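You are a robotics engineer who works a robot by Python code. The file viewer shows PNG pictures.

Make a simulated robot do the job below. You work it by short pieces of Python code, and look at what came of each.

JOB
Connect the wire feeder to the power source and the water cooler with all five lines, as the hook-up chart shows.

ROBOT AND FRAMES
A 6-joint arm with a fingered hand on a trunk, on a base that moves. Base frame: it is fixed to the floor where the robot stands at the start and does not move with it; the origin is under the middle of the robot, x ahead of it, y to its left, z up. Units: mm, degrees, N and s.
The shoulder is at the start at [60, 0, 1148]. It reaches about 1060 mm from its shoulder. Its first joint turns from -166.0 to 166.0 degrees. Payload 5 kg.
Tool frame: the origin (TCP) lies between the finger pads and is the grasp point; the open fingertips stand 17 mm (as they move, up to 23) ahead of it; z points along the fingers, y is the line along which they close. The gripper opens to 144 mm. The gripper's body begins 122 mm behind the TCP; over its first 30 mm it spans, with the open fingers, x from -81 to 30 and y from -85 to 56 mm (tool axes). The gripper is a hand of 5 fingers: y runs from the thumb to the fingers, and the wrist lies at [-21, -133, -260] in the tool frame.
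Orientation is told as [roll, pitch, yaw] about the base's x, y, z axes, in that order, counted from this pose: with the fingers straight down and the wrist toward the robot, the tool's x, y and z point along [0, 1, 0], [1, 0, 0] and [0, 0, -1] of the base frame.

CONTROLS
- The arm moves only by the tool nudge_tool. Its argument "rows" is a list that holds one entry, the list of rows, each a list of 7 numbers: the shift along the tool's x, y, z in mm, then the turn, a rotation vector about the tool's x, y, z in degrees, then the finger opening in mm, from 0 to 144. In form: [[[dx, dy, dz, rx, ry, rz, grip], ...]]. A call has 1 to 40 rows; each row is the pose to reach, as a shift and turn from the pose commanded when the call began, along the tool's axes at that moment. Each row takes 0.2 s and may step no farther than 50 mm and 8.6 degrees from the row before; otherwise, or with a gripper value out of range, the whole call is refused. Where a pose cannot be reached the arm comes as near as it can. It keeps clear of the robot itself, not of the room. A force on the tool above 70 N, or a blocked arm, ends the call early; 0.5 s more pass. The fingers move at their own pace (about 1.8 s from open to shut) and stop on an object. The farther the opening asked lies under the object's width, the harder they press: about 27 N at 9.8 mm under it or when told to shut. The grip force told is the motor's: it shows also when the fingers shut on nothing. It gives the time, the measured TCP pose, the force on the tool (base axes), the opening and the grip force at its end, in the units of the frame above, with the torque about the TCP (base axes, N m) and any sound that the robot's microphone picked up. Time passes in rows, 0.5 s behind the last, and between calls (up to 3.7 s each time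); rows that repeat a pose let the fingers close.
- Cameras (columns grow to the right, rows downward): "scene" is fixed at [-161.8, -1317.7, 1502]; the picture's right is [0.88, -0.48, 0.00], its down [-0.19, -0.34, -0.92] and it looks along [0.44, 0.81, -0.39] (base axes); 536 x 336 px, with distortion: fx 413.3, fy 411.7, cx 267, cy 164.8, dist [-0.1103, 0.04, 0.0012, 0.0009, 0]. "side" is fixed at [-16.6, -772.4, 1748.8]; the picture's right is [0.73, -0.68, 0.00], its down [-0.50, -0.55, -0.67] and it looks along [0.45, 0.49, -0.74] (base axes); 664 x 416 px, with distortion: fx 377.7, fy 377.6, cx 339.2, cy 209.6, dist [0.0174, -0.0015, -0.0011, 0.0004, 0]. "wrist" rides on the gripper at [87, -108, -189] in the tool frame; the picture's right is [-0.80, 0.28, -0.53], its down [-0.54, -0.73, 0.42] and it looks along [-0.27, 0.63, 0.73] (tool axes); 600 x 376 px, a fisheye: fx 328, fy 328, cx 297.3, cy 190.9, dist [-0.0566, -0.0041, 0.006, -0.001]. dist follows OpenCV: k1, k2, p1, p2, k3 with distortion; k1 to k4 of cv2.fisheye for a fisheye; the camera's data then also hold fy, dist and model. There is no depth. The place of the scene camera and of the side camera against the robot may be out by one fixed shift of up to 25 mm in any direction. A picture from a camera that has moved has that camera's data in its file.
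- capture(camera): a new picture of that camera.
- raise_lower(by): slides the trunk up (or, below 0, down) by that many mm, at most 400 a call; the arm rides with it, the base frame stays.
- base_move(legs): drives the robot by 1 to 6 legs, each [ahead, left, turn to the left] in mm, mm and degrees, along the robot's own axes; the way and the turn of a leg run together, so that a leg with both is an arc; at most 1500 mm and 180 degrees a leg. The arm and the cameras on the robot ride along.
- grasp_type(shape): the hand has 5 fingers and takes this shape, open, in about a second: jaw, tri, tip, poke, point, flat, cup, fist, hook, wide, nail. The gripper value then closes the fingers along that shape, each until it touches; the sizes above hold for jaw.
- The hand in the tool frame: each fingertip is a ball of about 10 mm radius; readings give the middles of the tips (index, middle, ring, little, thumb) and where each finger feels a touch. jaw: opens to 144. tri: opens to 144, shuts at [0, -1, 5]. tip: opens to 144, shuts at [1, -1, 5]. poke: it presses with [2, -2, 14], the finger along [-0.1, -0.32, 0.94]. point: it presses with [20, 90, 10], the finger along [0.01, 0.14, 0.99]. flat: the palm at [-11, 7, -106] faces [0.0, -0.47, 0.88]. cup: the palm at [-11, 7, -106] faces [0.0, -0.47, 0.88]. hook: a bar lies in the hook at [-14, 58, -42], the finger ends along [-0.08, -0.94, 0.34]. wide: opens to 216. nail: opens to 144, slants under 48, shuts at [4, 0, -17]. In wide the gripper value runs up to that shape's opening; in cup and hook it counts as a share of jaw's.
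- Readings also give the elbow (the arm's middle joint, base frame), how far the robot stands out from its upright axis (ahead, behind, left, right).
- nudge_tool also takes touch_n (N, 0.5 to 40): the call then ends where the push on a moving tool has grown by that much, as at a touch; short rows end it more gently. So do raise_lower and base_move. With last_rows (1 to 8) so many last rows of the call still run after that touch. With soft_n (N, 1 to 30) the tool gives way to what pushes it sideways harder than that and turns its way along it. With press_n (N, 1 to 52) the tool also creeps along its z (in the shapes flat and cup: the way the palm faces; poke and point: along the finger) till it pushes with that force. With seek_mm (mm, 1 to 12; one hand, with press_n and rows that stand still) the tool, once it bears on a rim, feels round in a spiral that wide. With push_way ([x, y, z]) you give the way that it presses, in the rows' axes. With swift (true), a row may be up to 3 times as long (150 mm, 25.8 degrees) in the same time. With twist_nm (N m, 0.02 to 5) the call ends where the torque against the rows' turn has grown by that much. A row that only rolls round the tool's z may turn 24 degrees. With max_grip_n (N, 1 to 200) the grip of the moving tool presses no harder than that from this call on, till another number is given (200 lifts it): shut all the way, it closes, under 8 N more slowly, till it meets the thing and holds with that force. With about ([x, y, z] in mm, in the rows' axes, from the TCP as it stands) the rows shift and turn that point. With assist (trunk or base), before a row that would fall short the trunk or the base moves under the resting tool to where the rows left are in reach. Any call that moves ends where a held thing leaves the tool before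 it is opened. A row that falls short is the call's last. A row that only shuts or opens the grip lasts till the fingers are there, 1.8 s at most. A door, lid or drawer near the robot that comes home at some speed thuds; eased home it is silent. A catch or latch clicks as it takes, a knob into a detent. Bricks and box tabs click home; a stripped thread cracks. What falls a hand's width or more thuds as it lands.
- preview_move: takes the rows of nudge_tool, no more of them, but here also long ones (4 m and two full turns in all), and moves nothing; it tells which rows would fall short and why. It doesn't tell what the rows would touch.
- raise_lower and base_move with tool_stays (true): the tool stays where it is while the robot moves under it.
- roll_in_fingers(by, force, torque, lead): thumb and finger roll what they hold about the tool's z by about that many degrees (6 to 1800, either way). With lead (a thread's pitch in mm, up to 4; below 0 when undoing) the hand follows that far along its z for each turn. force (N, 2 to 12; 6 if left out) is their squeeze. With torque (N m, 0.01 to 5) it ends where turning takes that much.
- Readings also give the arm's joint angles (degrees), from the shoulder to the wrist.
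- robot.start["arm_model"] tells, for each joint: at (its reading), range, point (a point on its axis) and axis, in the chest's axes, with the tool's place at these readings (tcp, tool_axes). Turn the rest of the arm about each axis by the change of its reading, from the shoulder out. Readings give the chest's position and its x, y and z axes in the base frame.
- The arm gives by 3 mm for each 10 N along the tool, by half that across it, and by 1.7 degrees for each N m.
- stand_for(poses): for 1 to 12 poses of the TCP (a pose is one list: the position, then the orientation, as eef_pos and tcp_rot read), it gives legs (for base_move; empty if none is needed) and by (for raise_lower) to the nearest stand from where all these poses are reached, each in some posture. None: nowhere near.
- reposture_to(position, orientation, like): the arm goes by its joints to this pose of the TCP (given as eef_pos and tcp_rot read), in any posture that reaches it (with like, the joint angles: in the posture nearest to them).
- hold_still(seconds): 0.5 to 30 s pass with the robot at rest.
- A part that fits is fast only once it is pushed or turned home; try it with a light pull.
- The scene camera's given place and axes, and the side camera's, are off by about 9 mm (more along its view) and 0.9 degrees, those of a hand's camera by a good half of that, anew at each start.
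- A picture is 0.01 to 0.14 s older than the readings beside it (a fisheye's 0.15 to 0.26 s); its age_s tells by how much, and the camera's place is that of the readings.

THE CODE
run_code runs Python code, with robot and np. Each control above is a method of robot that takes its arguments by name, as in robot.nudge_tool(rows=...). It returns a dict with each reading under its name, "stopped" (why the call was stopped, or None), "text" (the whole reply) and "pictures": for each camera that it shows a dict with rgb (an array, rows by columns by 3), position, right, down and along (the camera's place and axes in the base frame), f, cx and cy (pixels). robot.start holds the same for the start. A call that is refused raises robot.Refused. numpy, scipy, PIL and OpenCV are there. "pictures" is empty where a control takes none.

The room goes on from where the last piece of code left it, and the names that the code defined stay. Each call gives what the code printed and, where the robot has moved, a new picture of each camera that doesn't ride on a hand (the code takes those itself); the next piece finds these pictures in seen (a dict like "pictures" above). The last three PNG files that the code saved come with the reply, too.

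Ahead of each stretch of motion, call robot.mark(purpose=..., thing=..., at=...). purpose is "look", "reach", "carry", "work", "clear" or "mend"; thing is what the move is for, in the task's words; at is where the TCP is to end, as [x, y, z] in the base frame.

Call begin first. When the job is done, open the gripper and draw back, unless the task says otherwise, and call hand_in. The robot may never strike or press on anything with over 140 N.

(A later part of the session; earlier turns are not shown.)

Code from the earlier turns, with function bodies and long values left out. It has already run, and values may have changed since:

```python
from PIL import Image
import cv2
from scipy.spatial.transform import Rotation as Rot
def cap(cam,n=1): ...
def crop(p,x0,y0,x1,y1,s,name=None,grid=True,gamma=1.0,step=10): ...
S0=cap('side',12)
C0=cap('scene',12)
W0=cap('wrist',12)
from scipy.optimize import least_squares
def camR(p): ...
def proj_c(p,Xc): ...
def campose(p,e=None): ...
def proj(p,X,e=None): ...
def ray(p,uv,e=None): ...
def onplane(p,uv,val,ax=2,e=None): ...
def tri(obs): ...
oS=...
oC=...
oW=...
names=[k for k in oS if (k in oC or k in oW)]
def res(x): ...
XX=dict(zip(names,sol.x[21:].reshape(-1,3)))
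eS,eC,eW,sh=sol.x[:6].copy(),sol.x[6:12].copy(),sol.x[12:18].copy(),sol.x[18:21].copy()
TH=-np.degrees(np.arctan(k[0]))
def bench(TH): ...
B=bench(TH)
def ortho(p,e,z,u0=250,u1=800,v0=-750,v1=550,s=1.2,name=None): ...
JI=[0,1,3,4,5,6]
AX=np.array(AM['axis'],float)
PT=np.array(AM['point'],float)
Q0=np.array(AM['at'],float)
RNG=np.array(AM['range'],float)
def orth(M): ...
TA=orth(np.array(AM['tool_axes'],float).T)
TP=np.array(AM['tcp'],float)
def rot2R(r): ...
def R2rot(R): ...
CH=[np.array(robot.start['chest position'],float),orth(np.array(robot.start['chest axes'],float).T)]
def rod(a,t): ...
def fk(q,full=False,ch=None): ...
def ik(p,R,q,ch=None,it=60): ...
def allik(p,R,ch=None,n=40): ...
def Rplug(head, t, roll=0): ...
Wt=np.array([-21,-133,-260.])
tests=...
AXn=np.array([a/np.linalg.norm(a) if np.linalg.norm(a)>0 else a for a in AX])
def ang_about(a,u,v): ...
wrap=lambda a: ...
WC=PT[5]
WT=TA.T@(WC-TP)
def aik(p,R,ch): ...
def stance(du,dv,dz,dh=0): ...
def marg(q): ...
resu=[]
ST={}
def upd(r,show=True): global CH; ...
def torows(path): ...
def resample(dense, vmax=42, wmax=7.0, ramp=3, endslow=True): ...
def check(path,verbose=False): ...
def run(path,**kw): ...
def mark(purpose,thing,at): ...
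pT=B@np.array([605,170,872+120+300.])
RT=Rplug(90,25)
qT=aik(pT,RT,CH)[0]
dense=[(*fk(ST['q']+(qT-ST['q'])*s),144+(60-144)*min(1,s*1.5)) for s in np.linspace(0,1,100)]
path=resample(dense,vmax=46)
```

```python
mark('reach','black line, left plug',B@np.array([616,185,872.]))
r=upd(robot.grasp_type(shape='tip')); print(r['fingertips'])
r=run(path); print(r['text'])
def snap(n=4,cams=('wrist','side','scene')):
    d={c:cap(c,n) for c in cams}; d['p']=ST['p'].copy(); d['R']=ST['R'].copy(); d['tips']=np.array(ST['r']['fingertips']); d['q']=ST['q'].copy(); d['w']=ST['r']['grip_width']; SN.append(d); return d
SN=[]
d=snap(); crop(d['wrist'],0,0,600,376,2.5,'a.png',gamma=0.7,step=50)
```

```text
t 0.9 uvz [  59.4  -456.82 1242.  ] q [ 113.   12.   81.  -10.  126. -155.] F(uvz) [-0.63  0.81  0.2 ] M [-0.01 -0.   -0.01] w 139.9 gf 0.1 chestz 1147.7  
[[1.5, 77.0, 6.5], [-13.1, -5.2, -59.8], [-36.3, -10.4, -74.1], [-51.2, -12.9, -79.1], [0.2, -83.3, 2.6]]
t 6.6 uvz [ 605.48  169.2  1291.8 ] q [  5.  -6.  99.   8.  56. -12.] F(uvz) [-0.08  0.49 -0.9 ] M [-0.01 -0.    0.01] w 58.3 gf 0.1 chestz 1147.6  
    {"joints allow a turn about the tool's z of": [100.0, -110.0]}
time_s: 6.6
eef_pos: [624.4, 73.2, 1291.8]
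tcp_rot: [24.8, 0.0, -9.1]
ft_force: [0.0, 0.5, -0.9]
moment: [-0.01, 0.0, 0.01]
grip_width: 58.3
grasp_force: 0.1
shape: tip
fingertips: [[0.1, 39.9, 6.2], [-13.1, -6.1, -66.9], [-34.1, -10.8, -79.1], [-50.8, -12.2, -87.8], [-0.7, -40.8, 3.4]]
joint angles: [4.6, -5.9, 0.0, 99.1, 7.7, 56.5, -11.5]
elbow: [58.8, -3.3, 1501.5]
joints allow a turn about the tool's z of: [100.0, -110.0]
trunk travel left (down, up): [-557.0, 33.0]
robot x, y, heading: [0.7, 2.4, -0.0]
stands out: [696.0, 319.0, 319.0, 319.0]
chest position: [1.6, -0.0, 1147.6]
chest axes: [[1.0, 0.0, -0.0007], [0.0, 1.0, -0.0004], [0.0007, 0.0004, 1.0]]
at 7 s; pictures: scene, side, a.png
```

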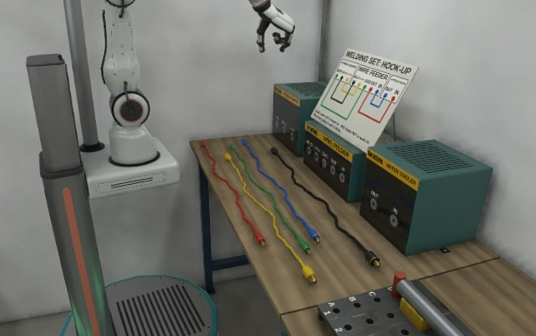

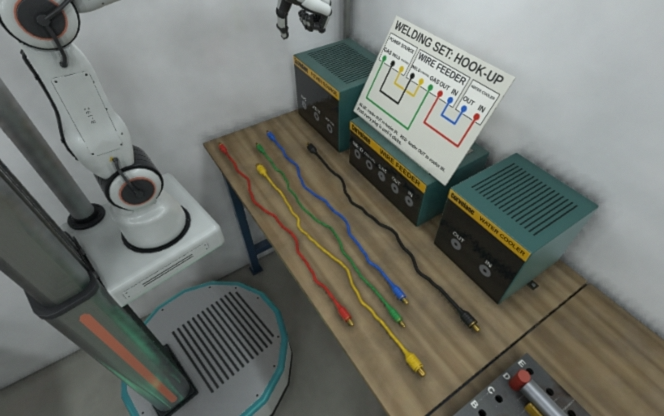

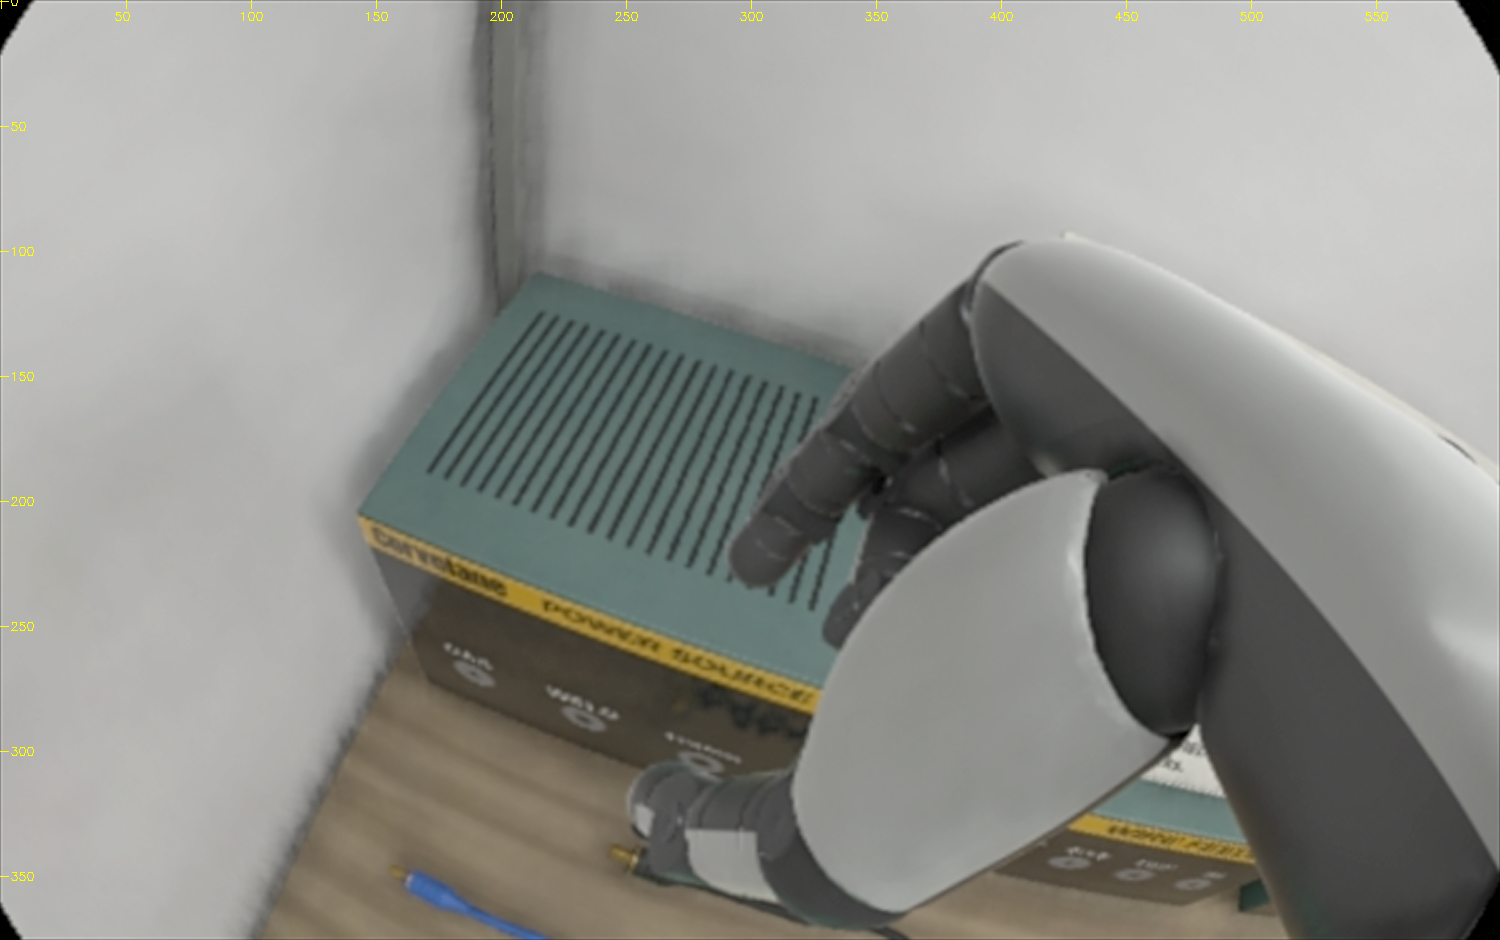

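```python
def overlay(p,pts,e,x0,y0,x1,y1,s,name=None,gamma=0.7,step=10,lines=(),col=(0,255,255)):
    o=crop(p,x0,y0,x1,y1,s,gamma=gamma,step=step)
    f=lambda X:((proj(p,X,e)-[x0,y0]+0.5)*s-0.5)
    if len(pts):
        for u,v in f(np.array(pts)): cv2.drawMarker(o,(int(round(u)),int(round(v))),col,cv2.MARKER_CROSS,10,1)
    for L in lines: cv2.polylines(o,[(f(np.array(L))*16).round().astype(np.int32)],False,(255,0,255),1,cv2.LINE_AA,4)
    if name: Image.fromarray(o).save(name)
    return o
d=SN[-1]; tips=d['p']+d['tips']@d['R'].T
a=overlay(d['scene'],tips,eC,240,0,310,60,11); b=overlay(d['side'],tips,eS,268,0,338,60,11); Image.fromarray(np.hstack([a,b])).save('a.png')
overlay(d['wrist'],list(tips)+[XX[k] for k in XX],eW,130,190,340,376,7,'b.png')
overlay(d['wrist'],list(tips)+[XX[k] for k in XX],eW,380,290,520,376,7,'c.png')
```

```text
at 7 s; pictures: a.png, b.png, c.png
```

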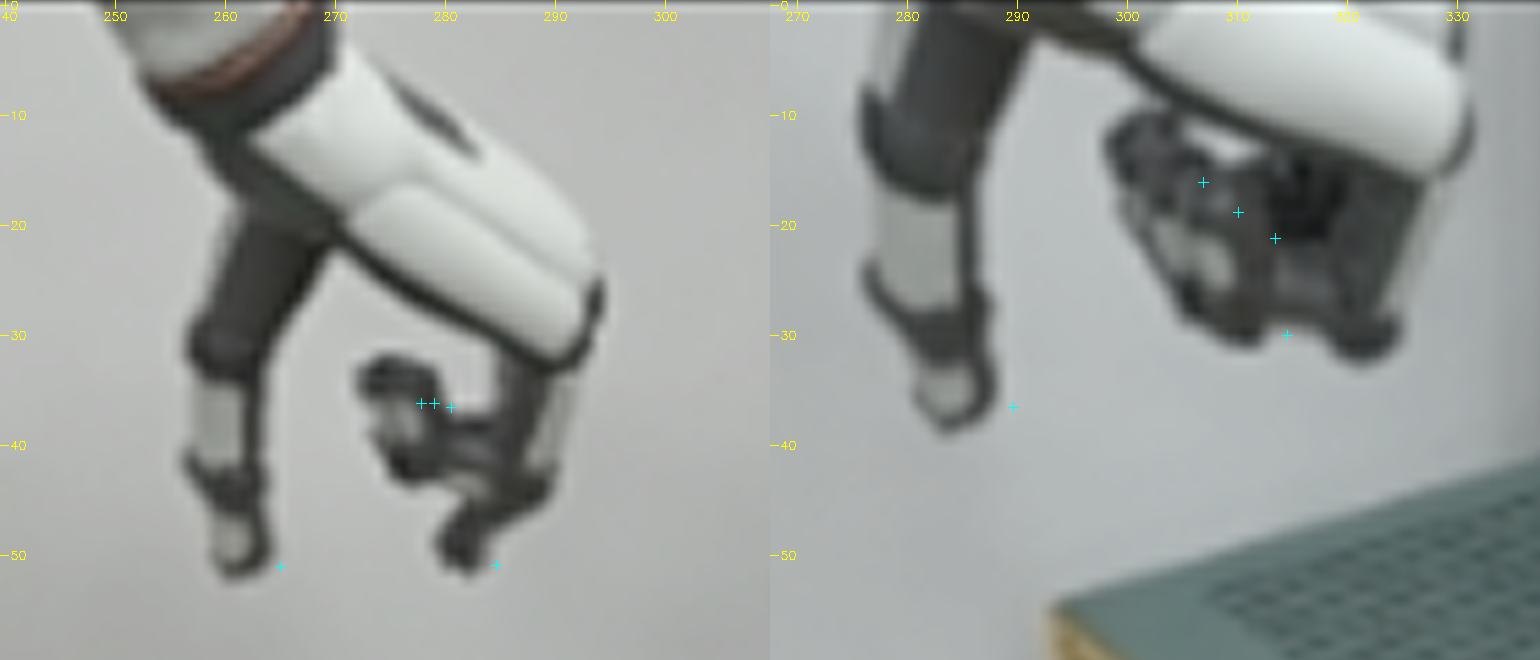

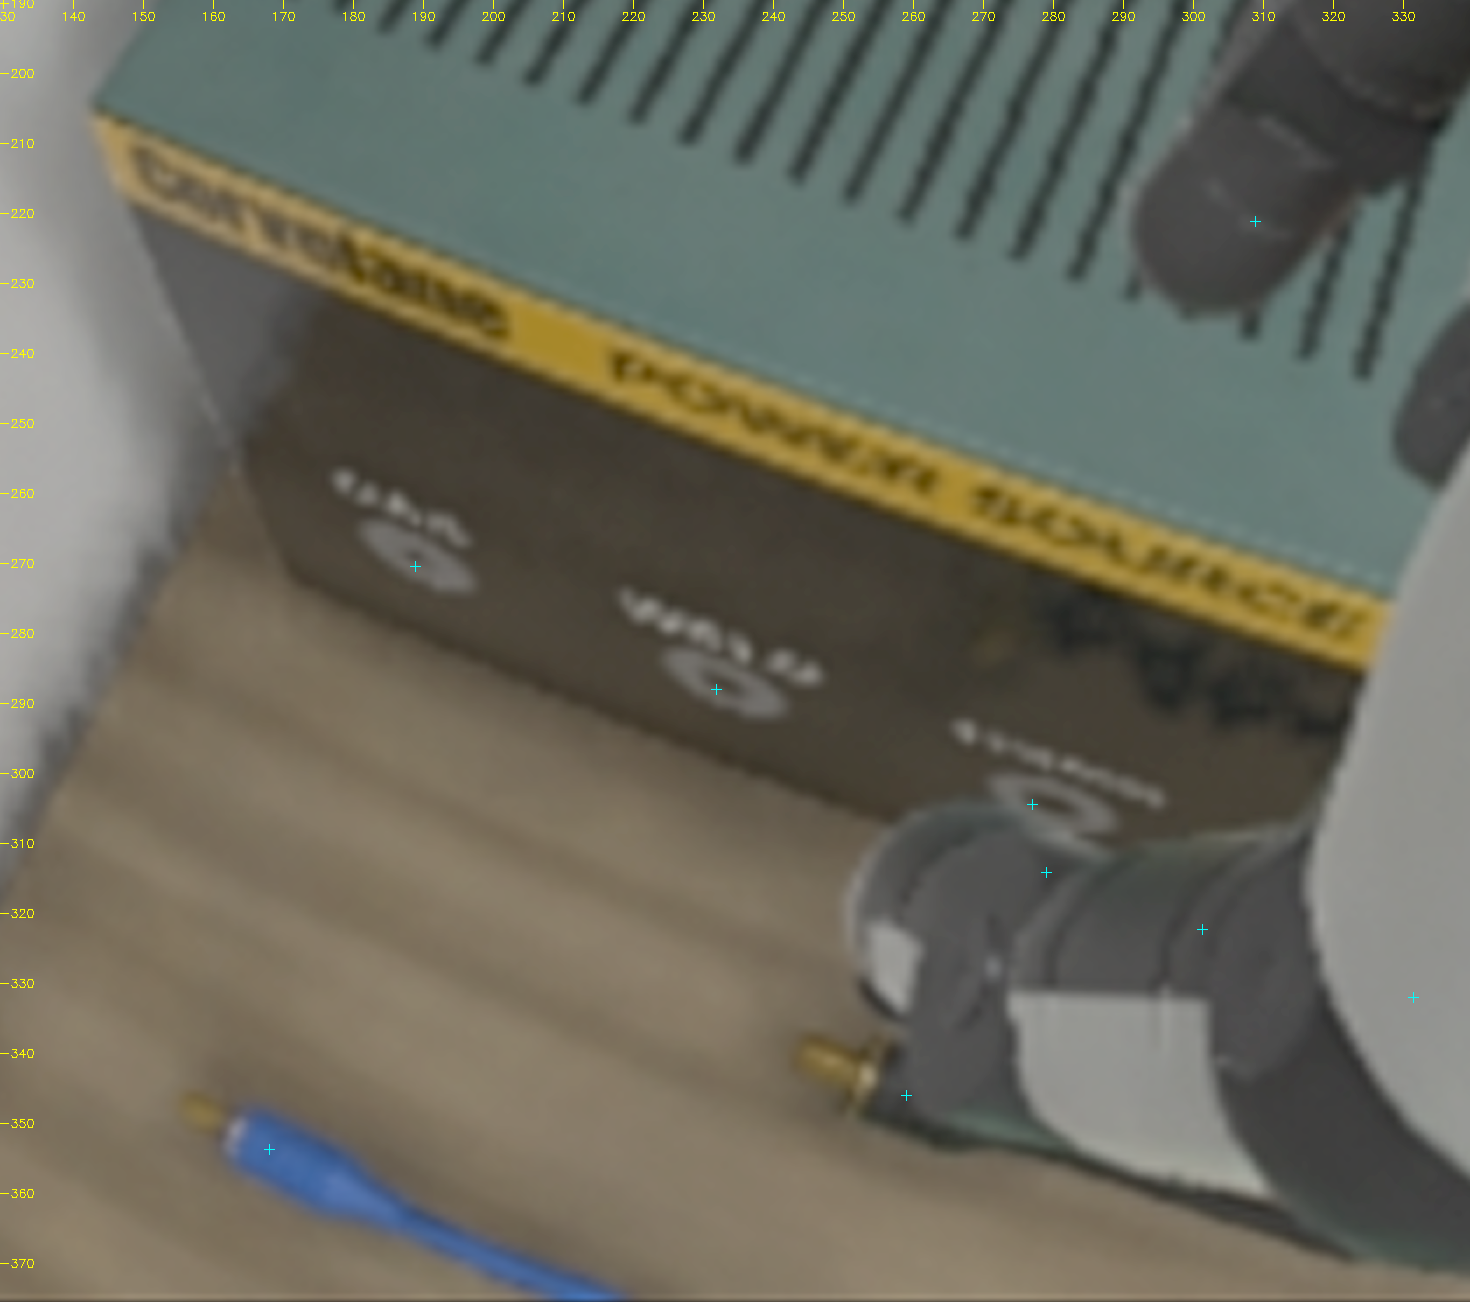

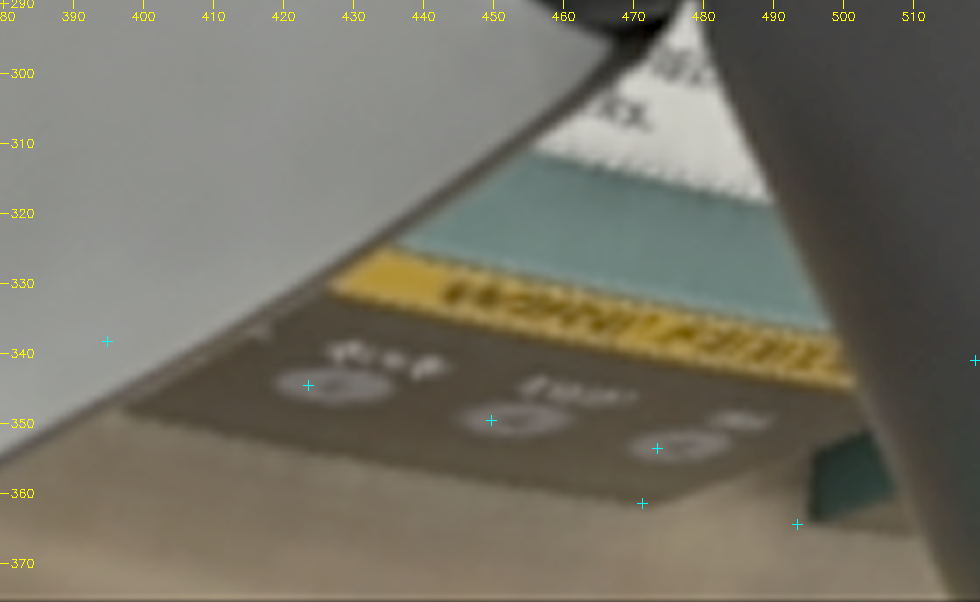

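```python
d0=dict(side=S0,scene=C0,wrist=W0,p=np.array(robot.start['eef_pos']),R=rot2R(robot.start['tcp_rot']),tips=np.array(robot.start['fingertips']))
SN.insert(0,d0)
tips=d0['p']+d0['tips']@d0['R'].T
overlay(C0,tips,eC,75,70,195,140,11,'a.png'); overlay(S0,tips,eS,95,240,285,385,7,'b.png')
overlay(W0,tips,eW,215,140,385,376,5,'c.png')
```

```text
at 7 s; pictures: a.png, b.png, c.png
```

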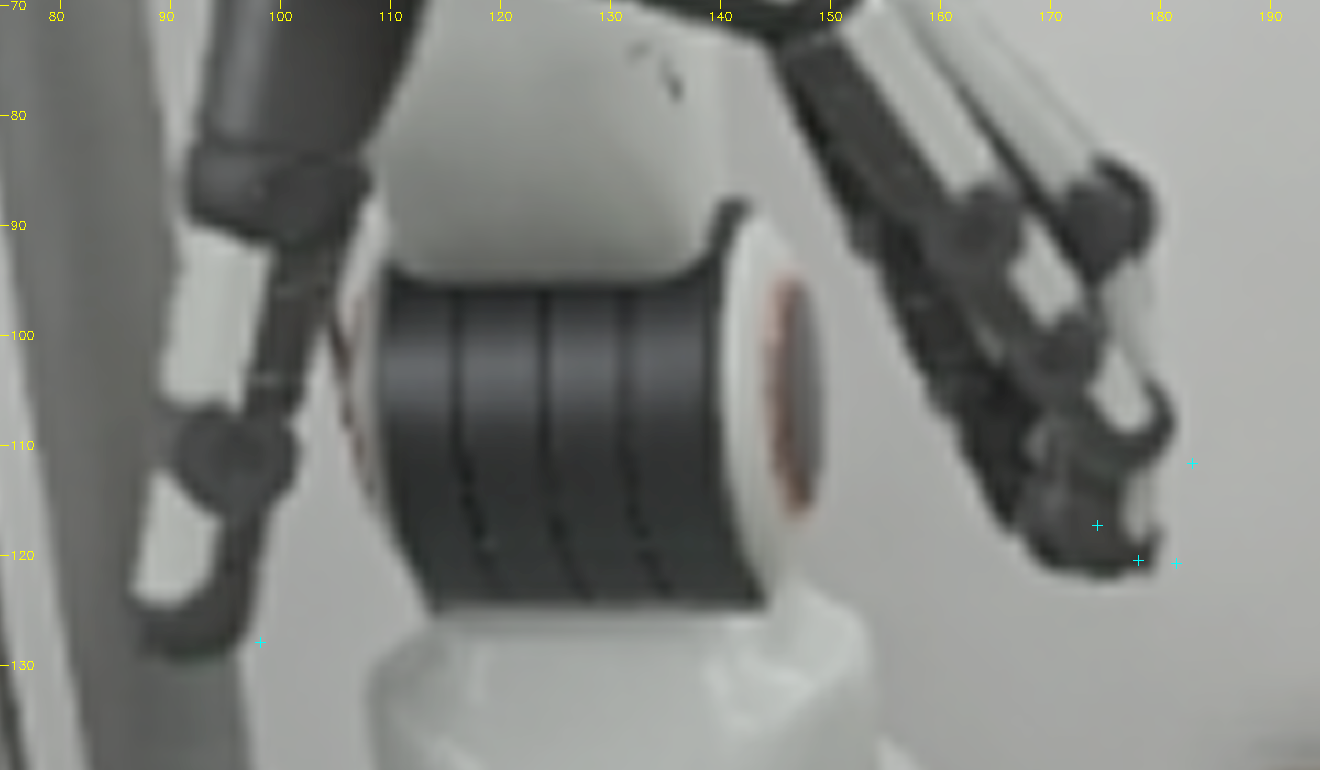

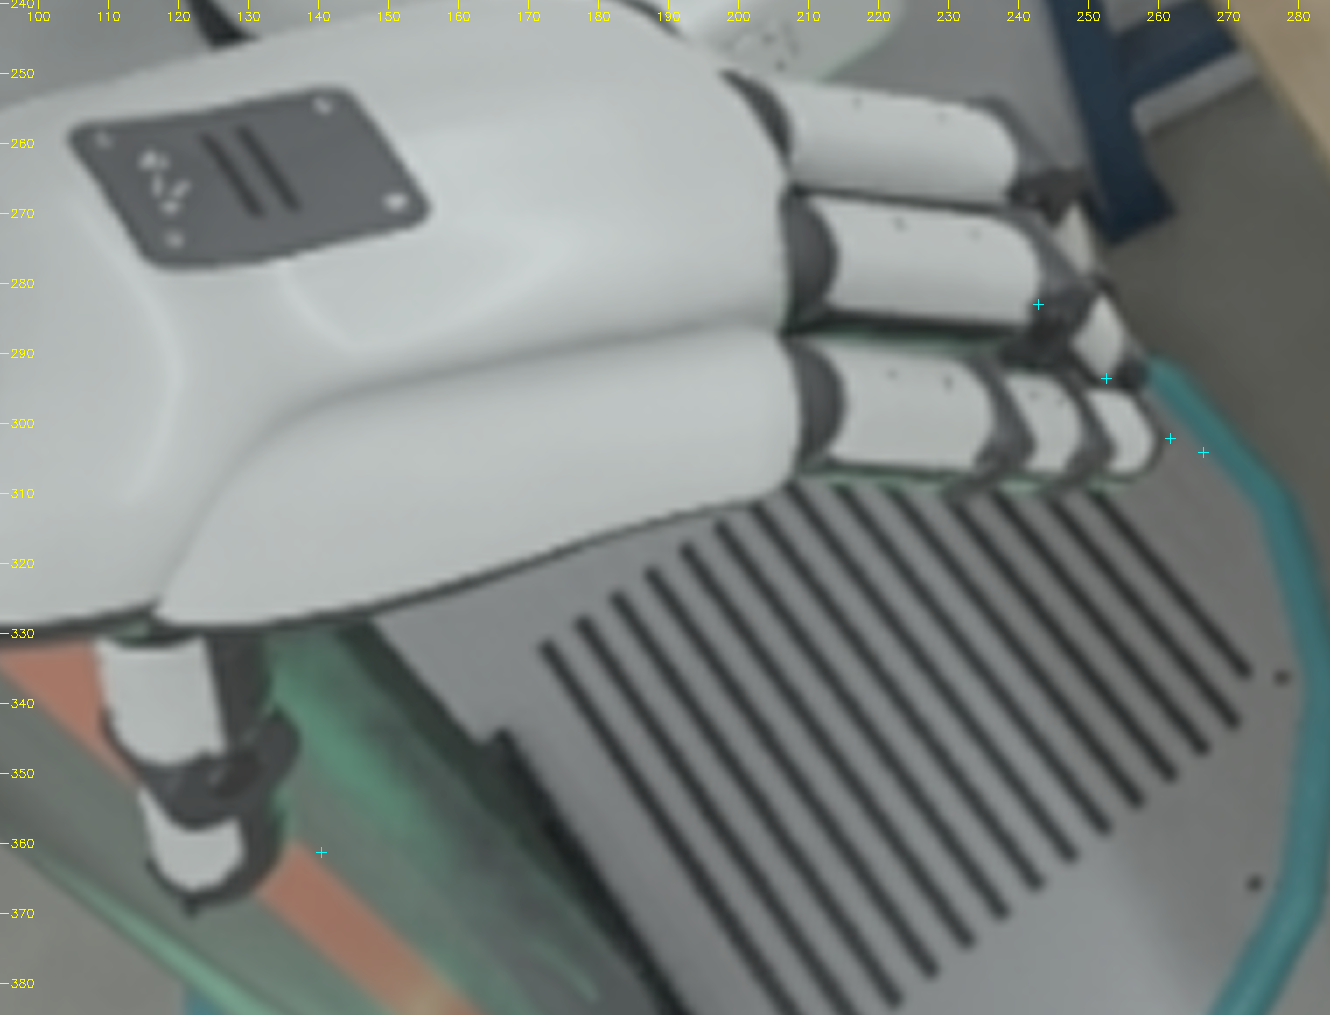

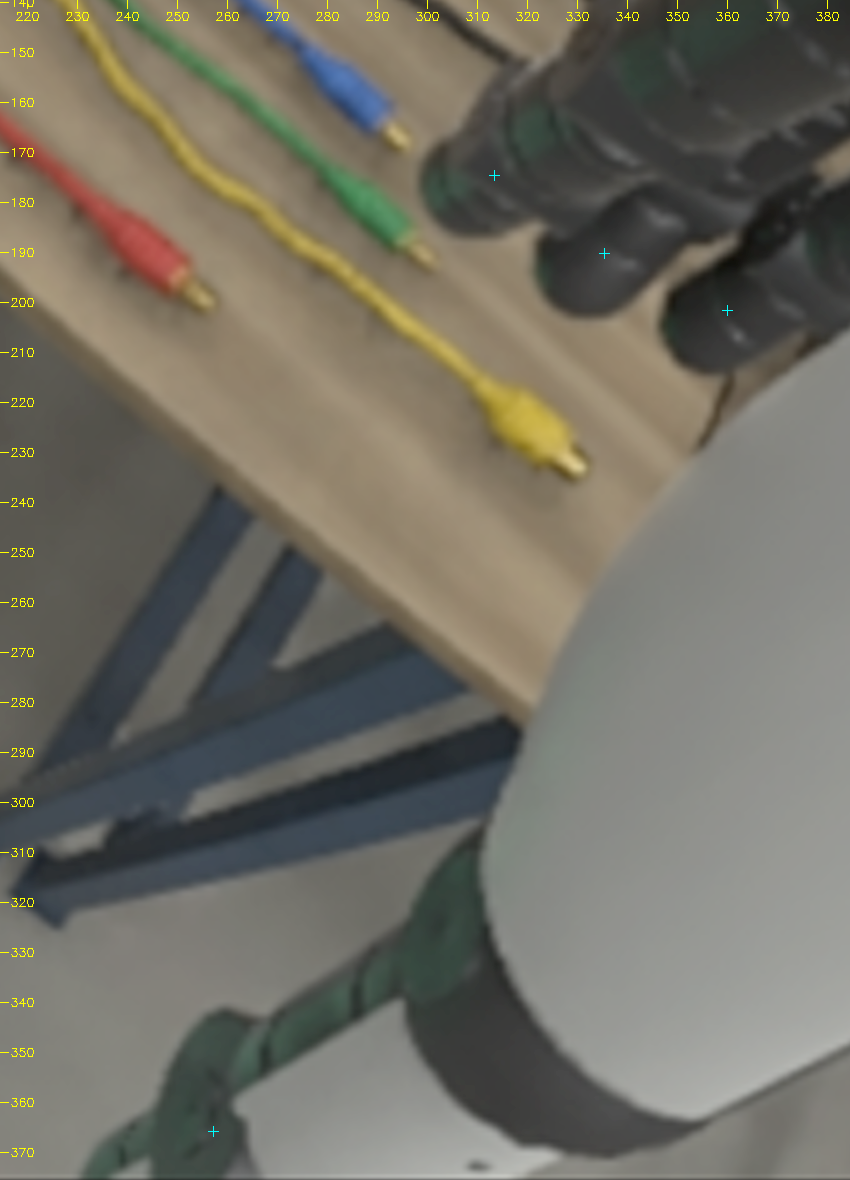

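```python
OBS=[]  # (snapshot, camera, point, uv, sigma)
def add(i,cam,dct,sg=0.4):
    for k,uv in dct.items(): OBS.append((i,cam,k,np.array(uv,float),sg))
add(0,'side',{k:v for k,v in oS.items() if k in names}); add(0,'scene',{k:v for k,v in oC.items() if k in names}); add(0,'wrist',oW)
add(0,'scene',{'tip4':(91.8,124.3),'tip3':(176.8,107.2)},0.8); add(0,'side',{'tip4':(124.8,360.2),'tip3':(253.1,301.6)},1.5)
add(0,'wrist',{'tip0':(308.5,177.1),'tip1':(331.5,193.5),'tip2':(356.9,204.1)},2)
add(1,'scene',{'tip4':(261.3,49.3),'tip0':(281.6,49.4)},0.6); add(1,'side',{'tip4':(284.1,35.4)},0.8)
add(1,'wrist',dict(pG=(189.2,268.9),pW=(233.1,287.1),pC=(279.8,304.6),fG=(427.4,344.5),fO=(453.4,349.5),fI=(476.6,352.9),fBR=(473.1,361.8),cBL=(494.9,363.9)),0.5)
add(1,'wrist',{'tip0':(302.1,223.8),'tip4':(266.4,320.2)},2)
SOCK='pG pW pC fW fC fG fO fI cO cI'.split()
def snapcam(d,cam,pe=None):
    p=d[cam]
    if cam!='wrist' or pe is None: return p
    q=dict(p); Rr=Rot.from_rotvec(np.radians(pe[3:])).as_matrix()
    q['position']=d['p']+pe[:3]+Rr@(p['position']-d['p'])
    for k in('right','down','along'): q[k]=Rr@p[k]
    return q
def BA(show=True,psig=(0.7,0.15)):
    global eS,eC,eW,XX,PE,ZT,UF,ZS,THf
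    nm=sorted({o[2] for o in OBS if not o[2].startswith('tip')}); ids=sorted({o[0] for o in OBS})
    for k in nm:
        if k not in XX: XX[k]=tri([(SN[o[0]][o[1]],o[3],dict(side=eS,scene=eC,wrist=eW)[o[1]]) for o in OBS if o[2]==k])
    G={}
    for o in OBS: G.setdefault((o[0],o[1]),[]).append(o)
    n0=25+6*len(ids)
    def res(x,det=False):
        E=dict(side=x[:6],scene=x[6:12],wrist=x[12:18]); s=x[18:21]; zt,uf,zs,th=x[21:25]; pe=dict(zip(ids,x[25:n0].reshape(-1,6))); X=dict(zip(nm,x[n0:].reshape(-1,3))); r=[]
        for (i,cam),L in G.items():
            d=SN[i]; Rr=Rot.from_rotvec(np.radians(pe[i][3:])).as_matrix()
            P=np.array([d['p']+pe[i][:3]+Rr@d['R']@d['tips'][int(o[2][3])] if o[2].startswith('tip') else X[o[2]] for o in L])
            e=proj(snapcam(d,cam,pe[i]),P,E[cam])-np.array([o[3] for o in L])
            r.append((e/np.array([o[4] for o in L])[:,None]).ravel())
            if det:
                for o,ee in zip(L,e):
                    if np.abs(ee).max()>2*o[4]: print('  res',i,cam,o[2],ee)
        for cam,p in(('side',S0),('scene',C0)):
            e=E[cam].copy(); e[:3]-=camR(p).T@s; r.append(e/np.array([5,5,8,.55,.55,.55]))
        r+=[E['wrist']/np.array([3,3,4,.3,.3,.3]),s/12,(x[25:n0].reshape(-1,6)/np.repeat(psig,3)).ravel()]
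        r.append(np.array([X[k][2]-zt for k in['fBR','fBL','cBL','cBR','pBR','tab']])/1.5)
        r.append(np.array([X[k][2]-zs for k in SOCK])/.3); r.append(np.array([(X[k]@bench(th))[0]-uf for k in SOCK])/.3)
        return np.concatenate(r)
    x0=np.r_[eS,eC,eW,sh,858,691,929,TH,np.zeros(6*len(ids)),np.array([XX[k] for k in nm]).ravel()]
    s=least_squares(res,x0,loss='soft_l1',x_scale='jac'); x=s.x
    eS,eC,eW=x[:6],x[6:12],x[12:18]; ZT,UF,ZS,THf=x[21:25]; PE=dict(zip(ids,x[25:n0].reshape(-1,6))); XX.update(zip(nm,x[n0:].reshape(-1,3)))
    if show:
        res(x,True); sd=np.sqrt(np.diag(np.linalg.pinv(s.jac.T@s.jac)))
        print('cost',s.cost,'\neS',eS,'\neC',eC,'\neW',eW,sd[12:18],'\nsh',x[18:21],'zt,uf,zs,th',x[21:25],sd[21:25])
        for i in ids: print('pe',i,PE[i])
        for k in SOCK: print(k,XX[k]@B,end='; ')
BA()
print()
for k in 'kF bF gF yF rF kN bN gN yN rN tab pTR chBL chBR fTR cTL'.split(): print(k,XX[k]@B)
```

```text
cost 23.36666054126151 
eS [ 3.8  15.59  1.85  0.02  0.41  0.19] 
eC [-0.15  9.96 -4.48 -0.24  0.37 -1.12] 
eW [ 4.24 -1.61 13.53  0.04 -0.06 -0.07] [1.23 1.28 2.08 0.18 0.19 0.14] 
sh [-3.89 -8.14 -8.45] zt,uf,zs,th [856.18 702.31 927.15  -9.21] [2.57 1.92 2.14 0.16]
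pe 0 [ 0.01 -0.09  0.25 -0.01  0.01 -0.07]
pe 1 [-0.    0.12 -0.22  0.01 -0.03  0.04]
pG [704.09 349.4  927.17]; pW [703.62 259.13 927.14]; pC [703.11 169.22 927.14]; fW [702.33  -0.03 927.14]; fC [701.99 -65.3  927.13]; fG [ 701.69 -130.57  927.17]; fO [ 701.34 -195.27  927.17]; fI [ 701.06 -260.18  927.17]; cO [ 700.07 -449.81  927.08]; cI [ 699.58 -549.89  927.13]; 
kF [627.86 174.7  867.85]
bF [541.41 331.7  862.76]
gF [474.67 283.89 864.06]
yF [427.54 180.63 864.11]
rF [361.5  357.9  864.33]
kN [ 600.9  -637.43  865.72]
bN [ 507.72 -487.27  863.1 ]
gN [ 461.21 -530.1   861.37]
yN [ 420.28 -641.86  866.98]
rN [ 358.61 -456.53  862.56]
tab [313.94 434.8  855.82]
Traceback (most recent call last):
  File "code14", line 53, in <module>
    for k in 'kF bF gF yF rF kN bN gN yN rN tab pTR chBL chBR fTR cTL'.split(): print(k,XX[k]@B)
                                                                                        ~~^^^
KeyError: 'pTR'
at 7 s; pictures: none, as the robot has not moved
```

```python
TH=-9.2; B=bench(TH)
def vline(obs):
    A=[];b=[]
    for p,uv,e in obs:
        t,v=ray(p,uv,e); v=v[0]; n=np.array([-v[1],v[0]]); n/=np.linalg.norm(n); A.append(n); b.append(n@t[:2])
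    return np.r_[np.linalg.lstsq(np.array(A),np.array(b),rcond=None)[0],0]@B
print(vline([(S0,(347,10),eS),(C0,(326,5),eC),(SN[1]['wrist'],(204,30),eW)]))
print(onplane(C0,[(0,322),(65,313)],0,e=eC)@B, onplane(S0,[(0,391),(75,353)],0,e=eS)@B)
for k in 'kF bF gF yF rF kN bN gN yN rN tab chBL chBR fTR cTL'.split()+SOCK: print(k,XX[k]@B)
```

```text
[956.48 434.73   0.  ]
[[-673.8   472.19    0.  ]
 [-366.34  451.14    0.  ]] [[-803.63  456.07    0.  ]
 [-515.7   455.7     0.  ]]
kF [627.02 177.7  867.85]
bF [539.82 334.28 862.76]
gF [473.31 286.15 864.06]
yF [426.67 182.67 864.11]
rF [359.79 359.62 864.33]
kN [ 603.94 -634.55  865.72]
bN [ 510.04 -484.84  863.1 ]
gN [ 463.74 -527.89  861.37]
yN [ 423.34 -639.85  866.98]
rN [ 360.79 -454.81  862.56]
tab [311.87 436.29 855.82]
chBL [ 736.15   80.26 1037.05]
chBR [ 739.11 -337.21 1036.03]
fTR [ 706.02 -302.27 1028.6 ]
cTL [ 707.51 -375.05 1077.3 ]
pG [702.42 352.76 927.17]
pW [702.37 262.48 927.14]
pC [702.29 172.58 927.14]
fW [702.32   3.33 927.14]
fC [702.29 -61.95 927.13]
fG [ 702.3  -127.22  927.17]
fO [ 702.27 -191.92  927.17]
fI [ 702.29 -256.83  927.17]
cO [ 702.21 -446.46  927.08]
cI [ 702.2  -546.54  927.13]
at 7 s; pictures: none, as the robot has not moved
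```

```python
mark('reach','black line, left plug',B@np.array([627,178,872.]))
r=upd(robot.raise_lower(by=-300))
d=snap(); crop(d['wrist'],0,0,600,376,2.5,'a.png',gamma=0.7,step=50)
tips=d['p']+d['tips']@d['R'].T
a=overlay(d['scene'],tips,eC,235,75,305,165,9); b=overlay(d['side'],tips,eS,265,70,345,160,9); Image.fromarray(np.hstack([a,b])).save('b.png')
```

```text
t 10.8 uvz [605.42 172.41 992.  ] q [  4.  -6.  99.   8.  57. -11.] F(uvz) [0.6 0.7 0.6] M [-0.03  0.02 -0.03] w 58.3 gf 0.1 chestz 846.7
at 11 s; pictures: scene, side, a.png, b.png
```

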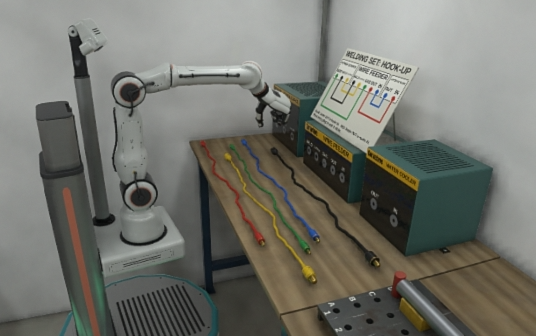

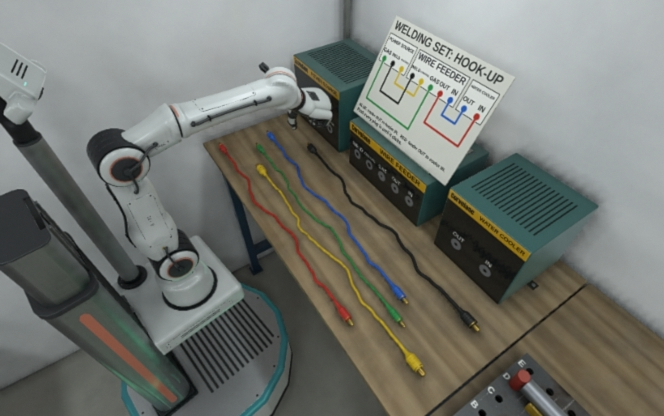

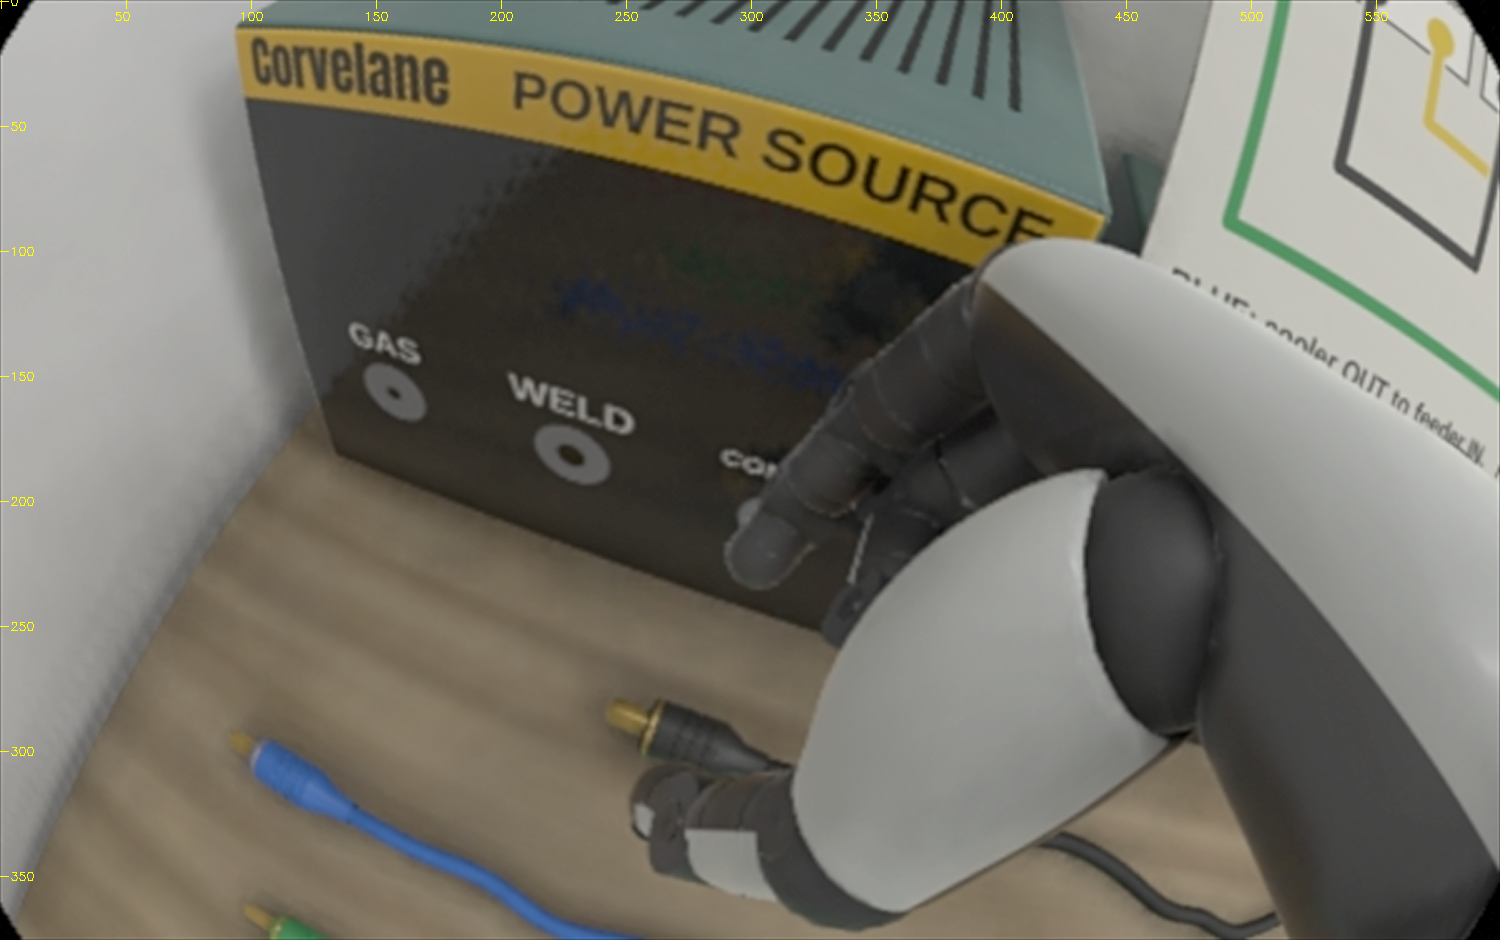

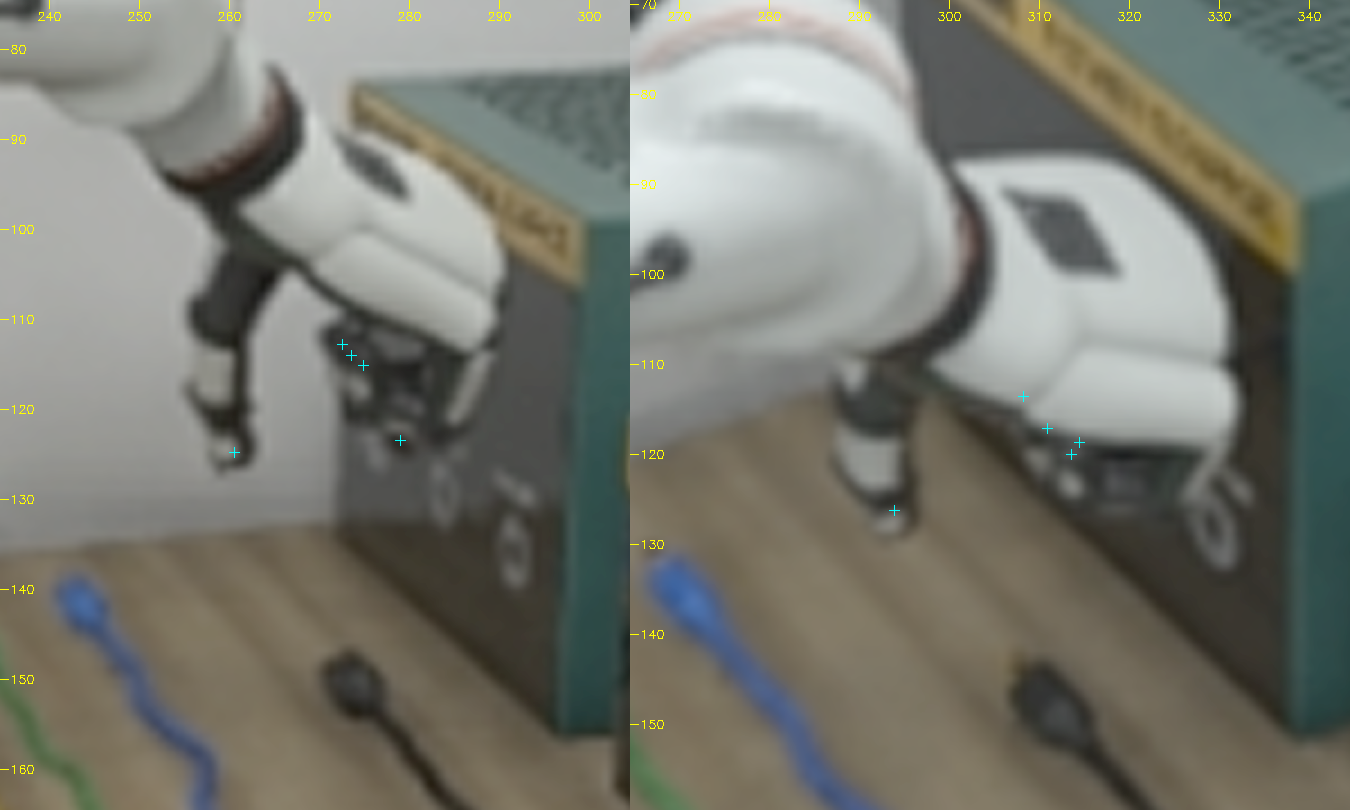

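```python
d=SN[2]
overlay(d['wrist'],[XX[k] for k in XX],eW,120,135,320,215,7,'a.png')
overlay(d['wrist'],[XX[k] for k in XX],eW,225,265,335,335,12,'b.png')
overlay(d['wrist'],[XX[k] for k in XX],eW,80,280,160,376,10,'c.png')
```

```text
at 11 s; pictures: a.png, b.png, c.png
```

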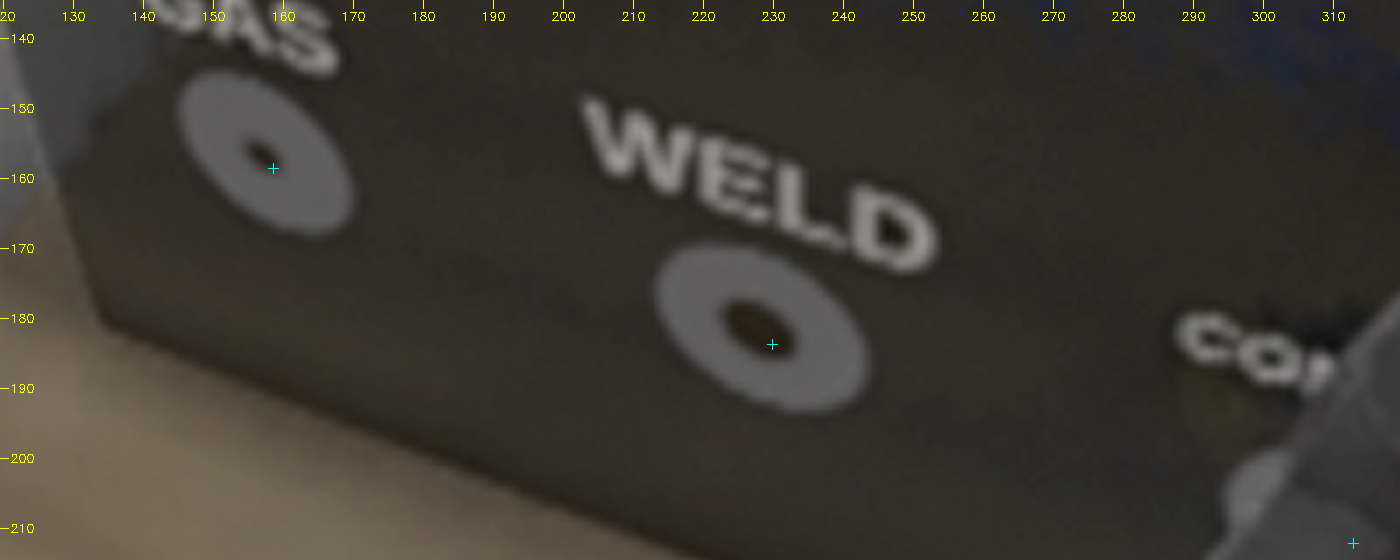

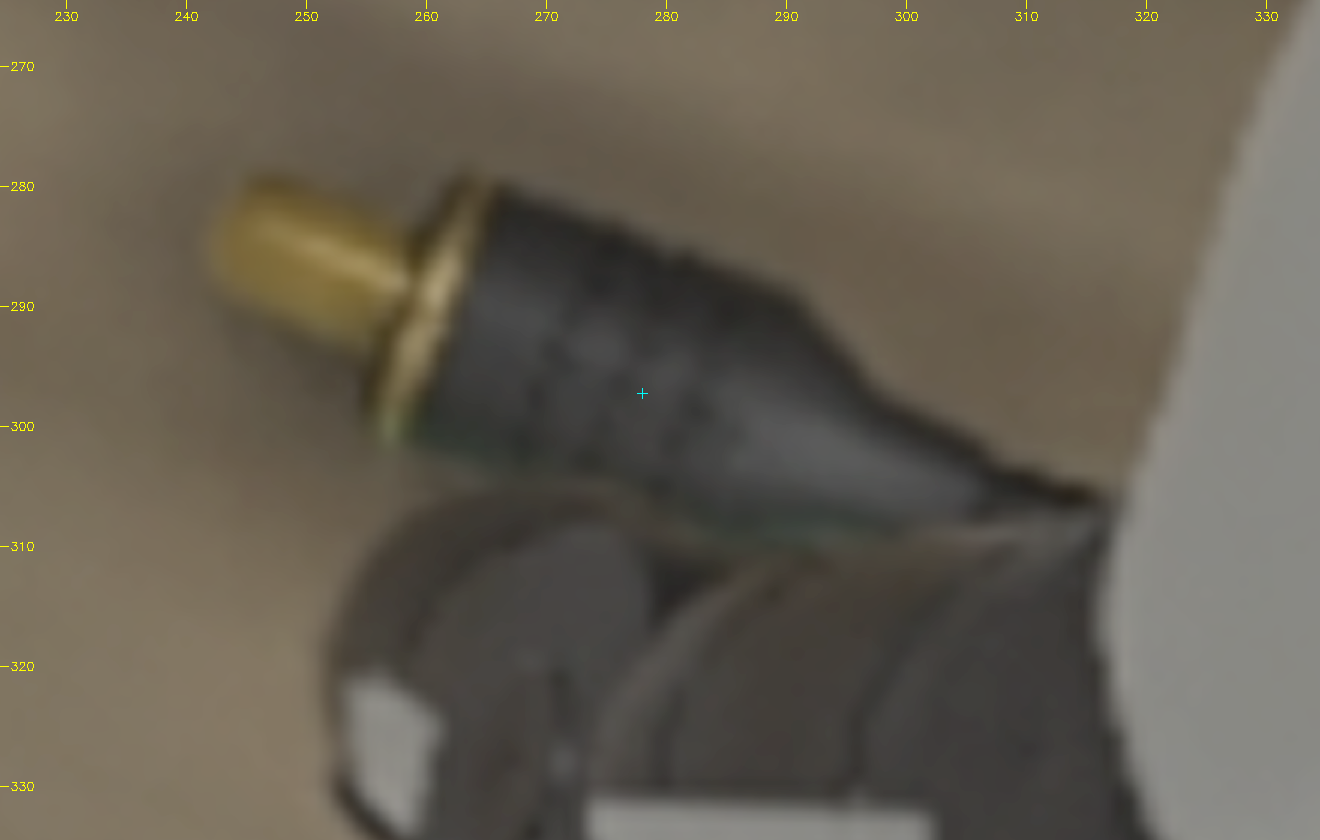

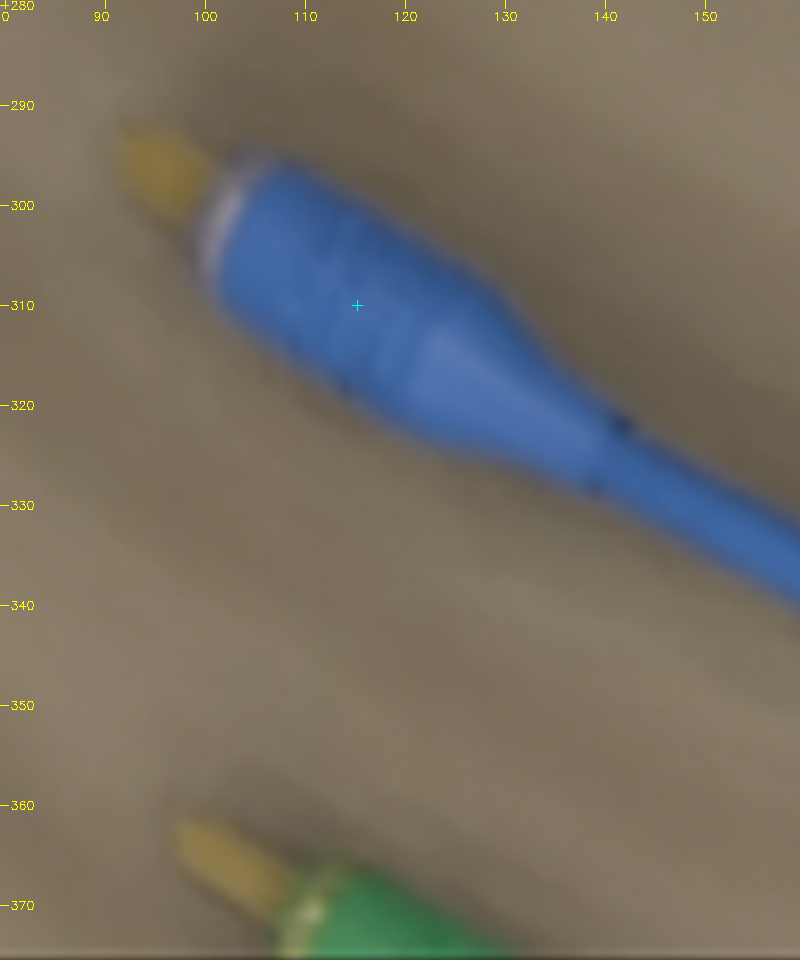

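```python
add(2,'wrist',dict(pG=(157.3,156.5),pW=(228.2,181.5)),0.3)
add(2,'wrist',dict(pBL=(134.2,180.9),pTL=(94.0,10.3),kFt=(242.4,284.8),bFt=(91.5,294.3)),0.7)
add(1,'wrist',dict(pBL=(170.9,271.9),pTL=(142.8,205.2),kFt=(243.1,339.8),bFt=(155.5,347.5)),0.6)
add(0,'side',dict(kFt=(307.3,143),bFt=(266.6,130.3),pTL=(293.5,55)),0.6); add(2,'scene',dict(pTL=(273.7,84.3)),0.5)
add(2,'scene',{'tip4':(260.3,123.9),'tip0':(279.2,123.2)},0.6); add(2,'side',{'tip4':(293.7,126.4)},0.6)
BA()
for k in 'kFt bFt pBL pTL kF bF'.split(): print(k,XX[k]@B)
```

```text
cost 29.247603503614886 
eS [ 3.3  15.07  1.85  0.03  0.46  0.09] 
eC [ 0.3   9.53 -5.56 -0.27  0.39 -1.22] 
eW [ 4.52 -0.5  15.88  0.16 -0.07 -0.13] [1.11 1.14 1.71 0.16 0.16 0.14] 
sh [-3.91 -8.18 -7.92] zt,uf,zs,th [855.03 704.1  926.41  -9.16] [2.1  1.46 1.62 0.16]
pe 0 [ 0.05 -0.    0.25  0.04 -0.03 -0.03]
pe 1 [ 0.1   0.63  0.02  0.07 -0.07  0.04]
pe 2 [-0.13 -0.57 -0.25 -0.12  0.07 -0.01]
pG [703.88 353.57 926.46]; pW [703.95 263.58 926.45]; pC [703.91 173.55 926.42]; fW [704.1    4.98 926.4 ]; fC [704.13 -60.4  926.39]; fG [ 704.21 -125.72  926.42]; fO [ 704.23 -190.44  926.42]; fI [ 704.32 -255.38  926.41]; cO [ 704.41 -445.44  926.35]; cI [ 704.5  -545.72  926.4 ]; kFt [629.13 216.24 862.49]
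bFt [541.06 365.39 866.04]
pBL [705.88 410.73 853.6 ]
pTL [ 705.37  409.82 1098.37]
kF [628.71 179.79 866.48]
bF [541.22 336.57 861.15]
at 11 s; pictures: none, as the robot has not moved
```

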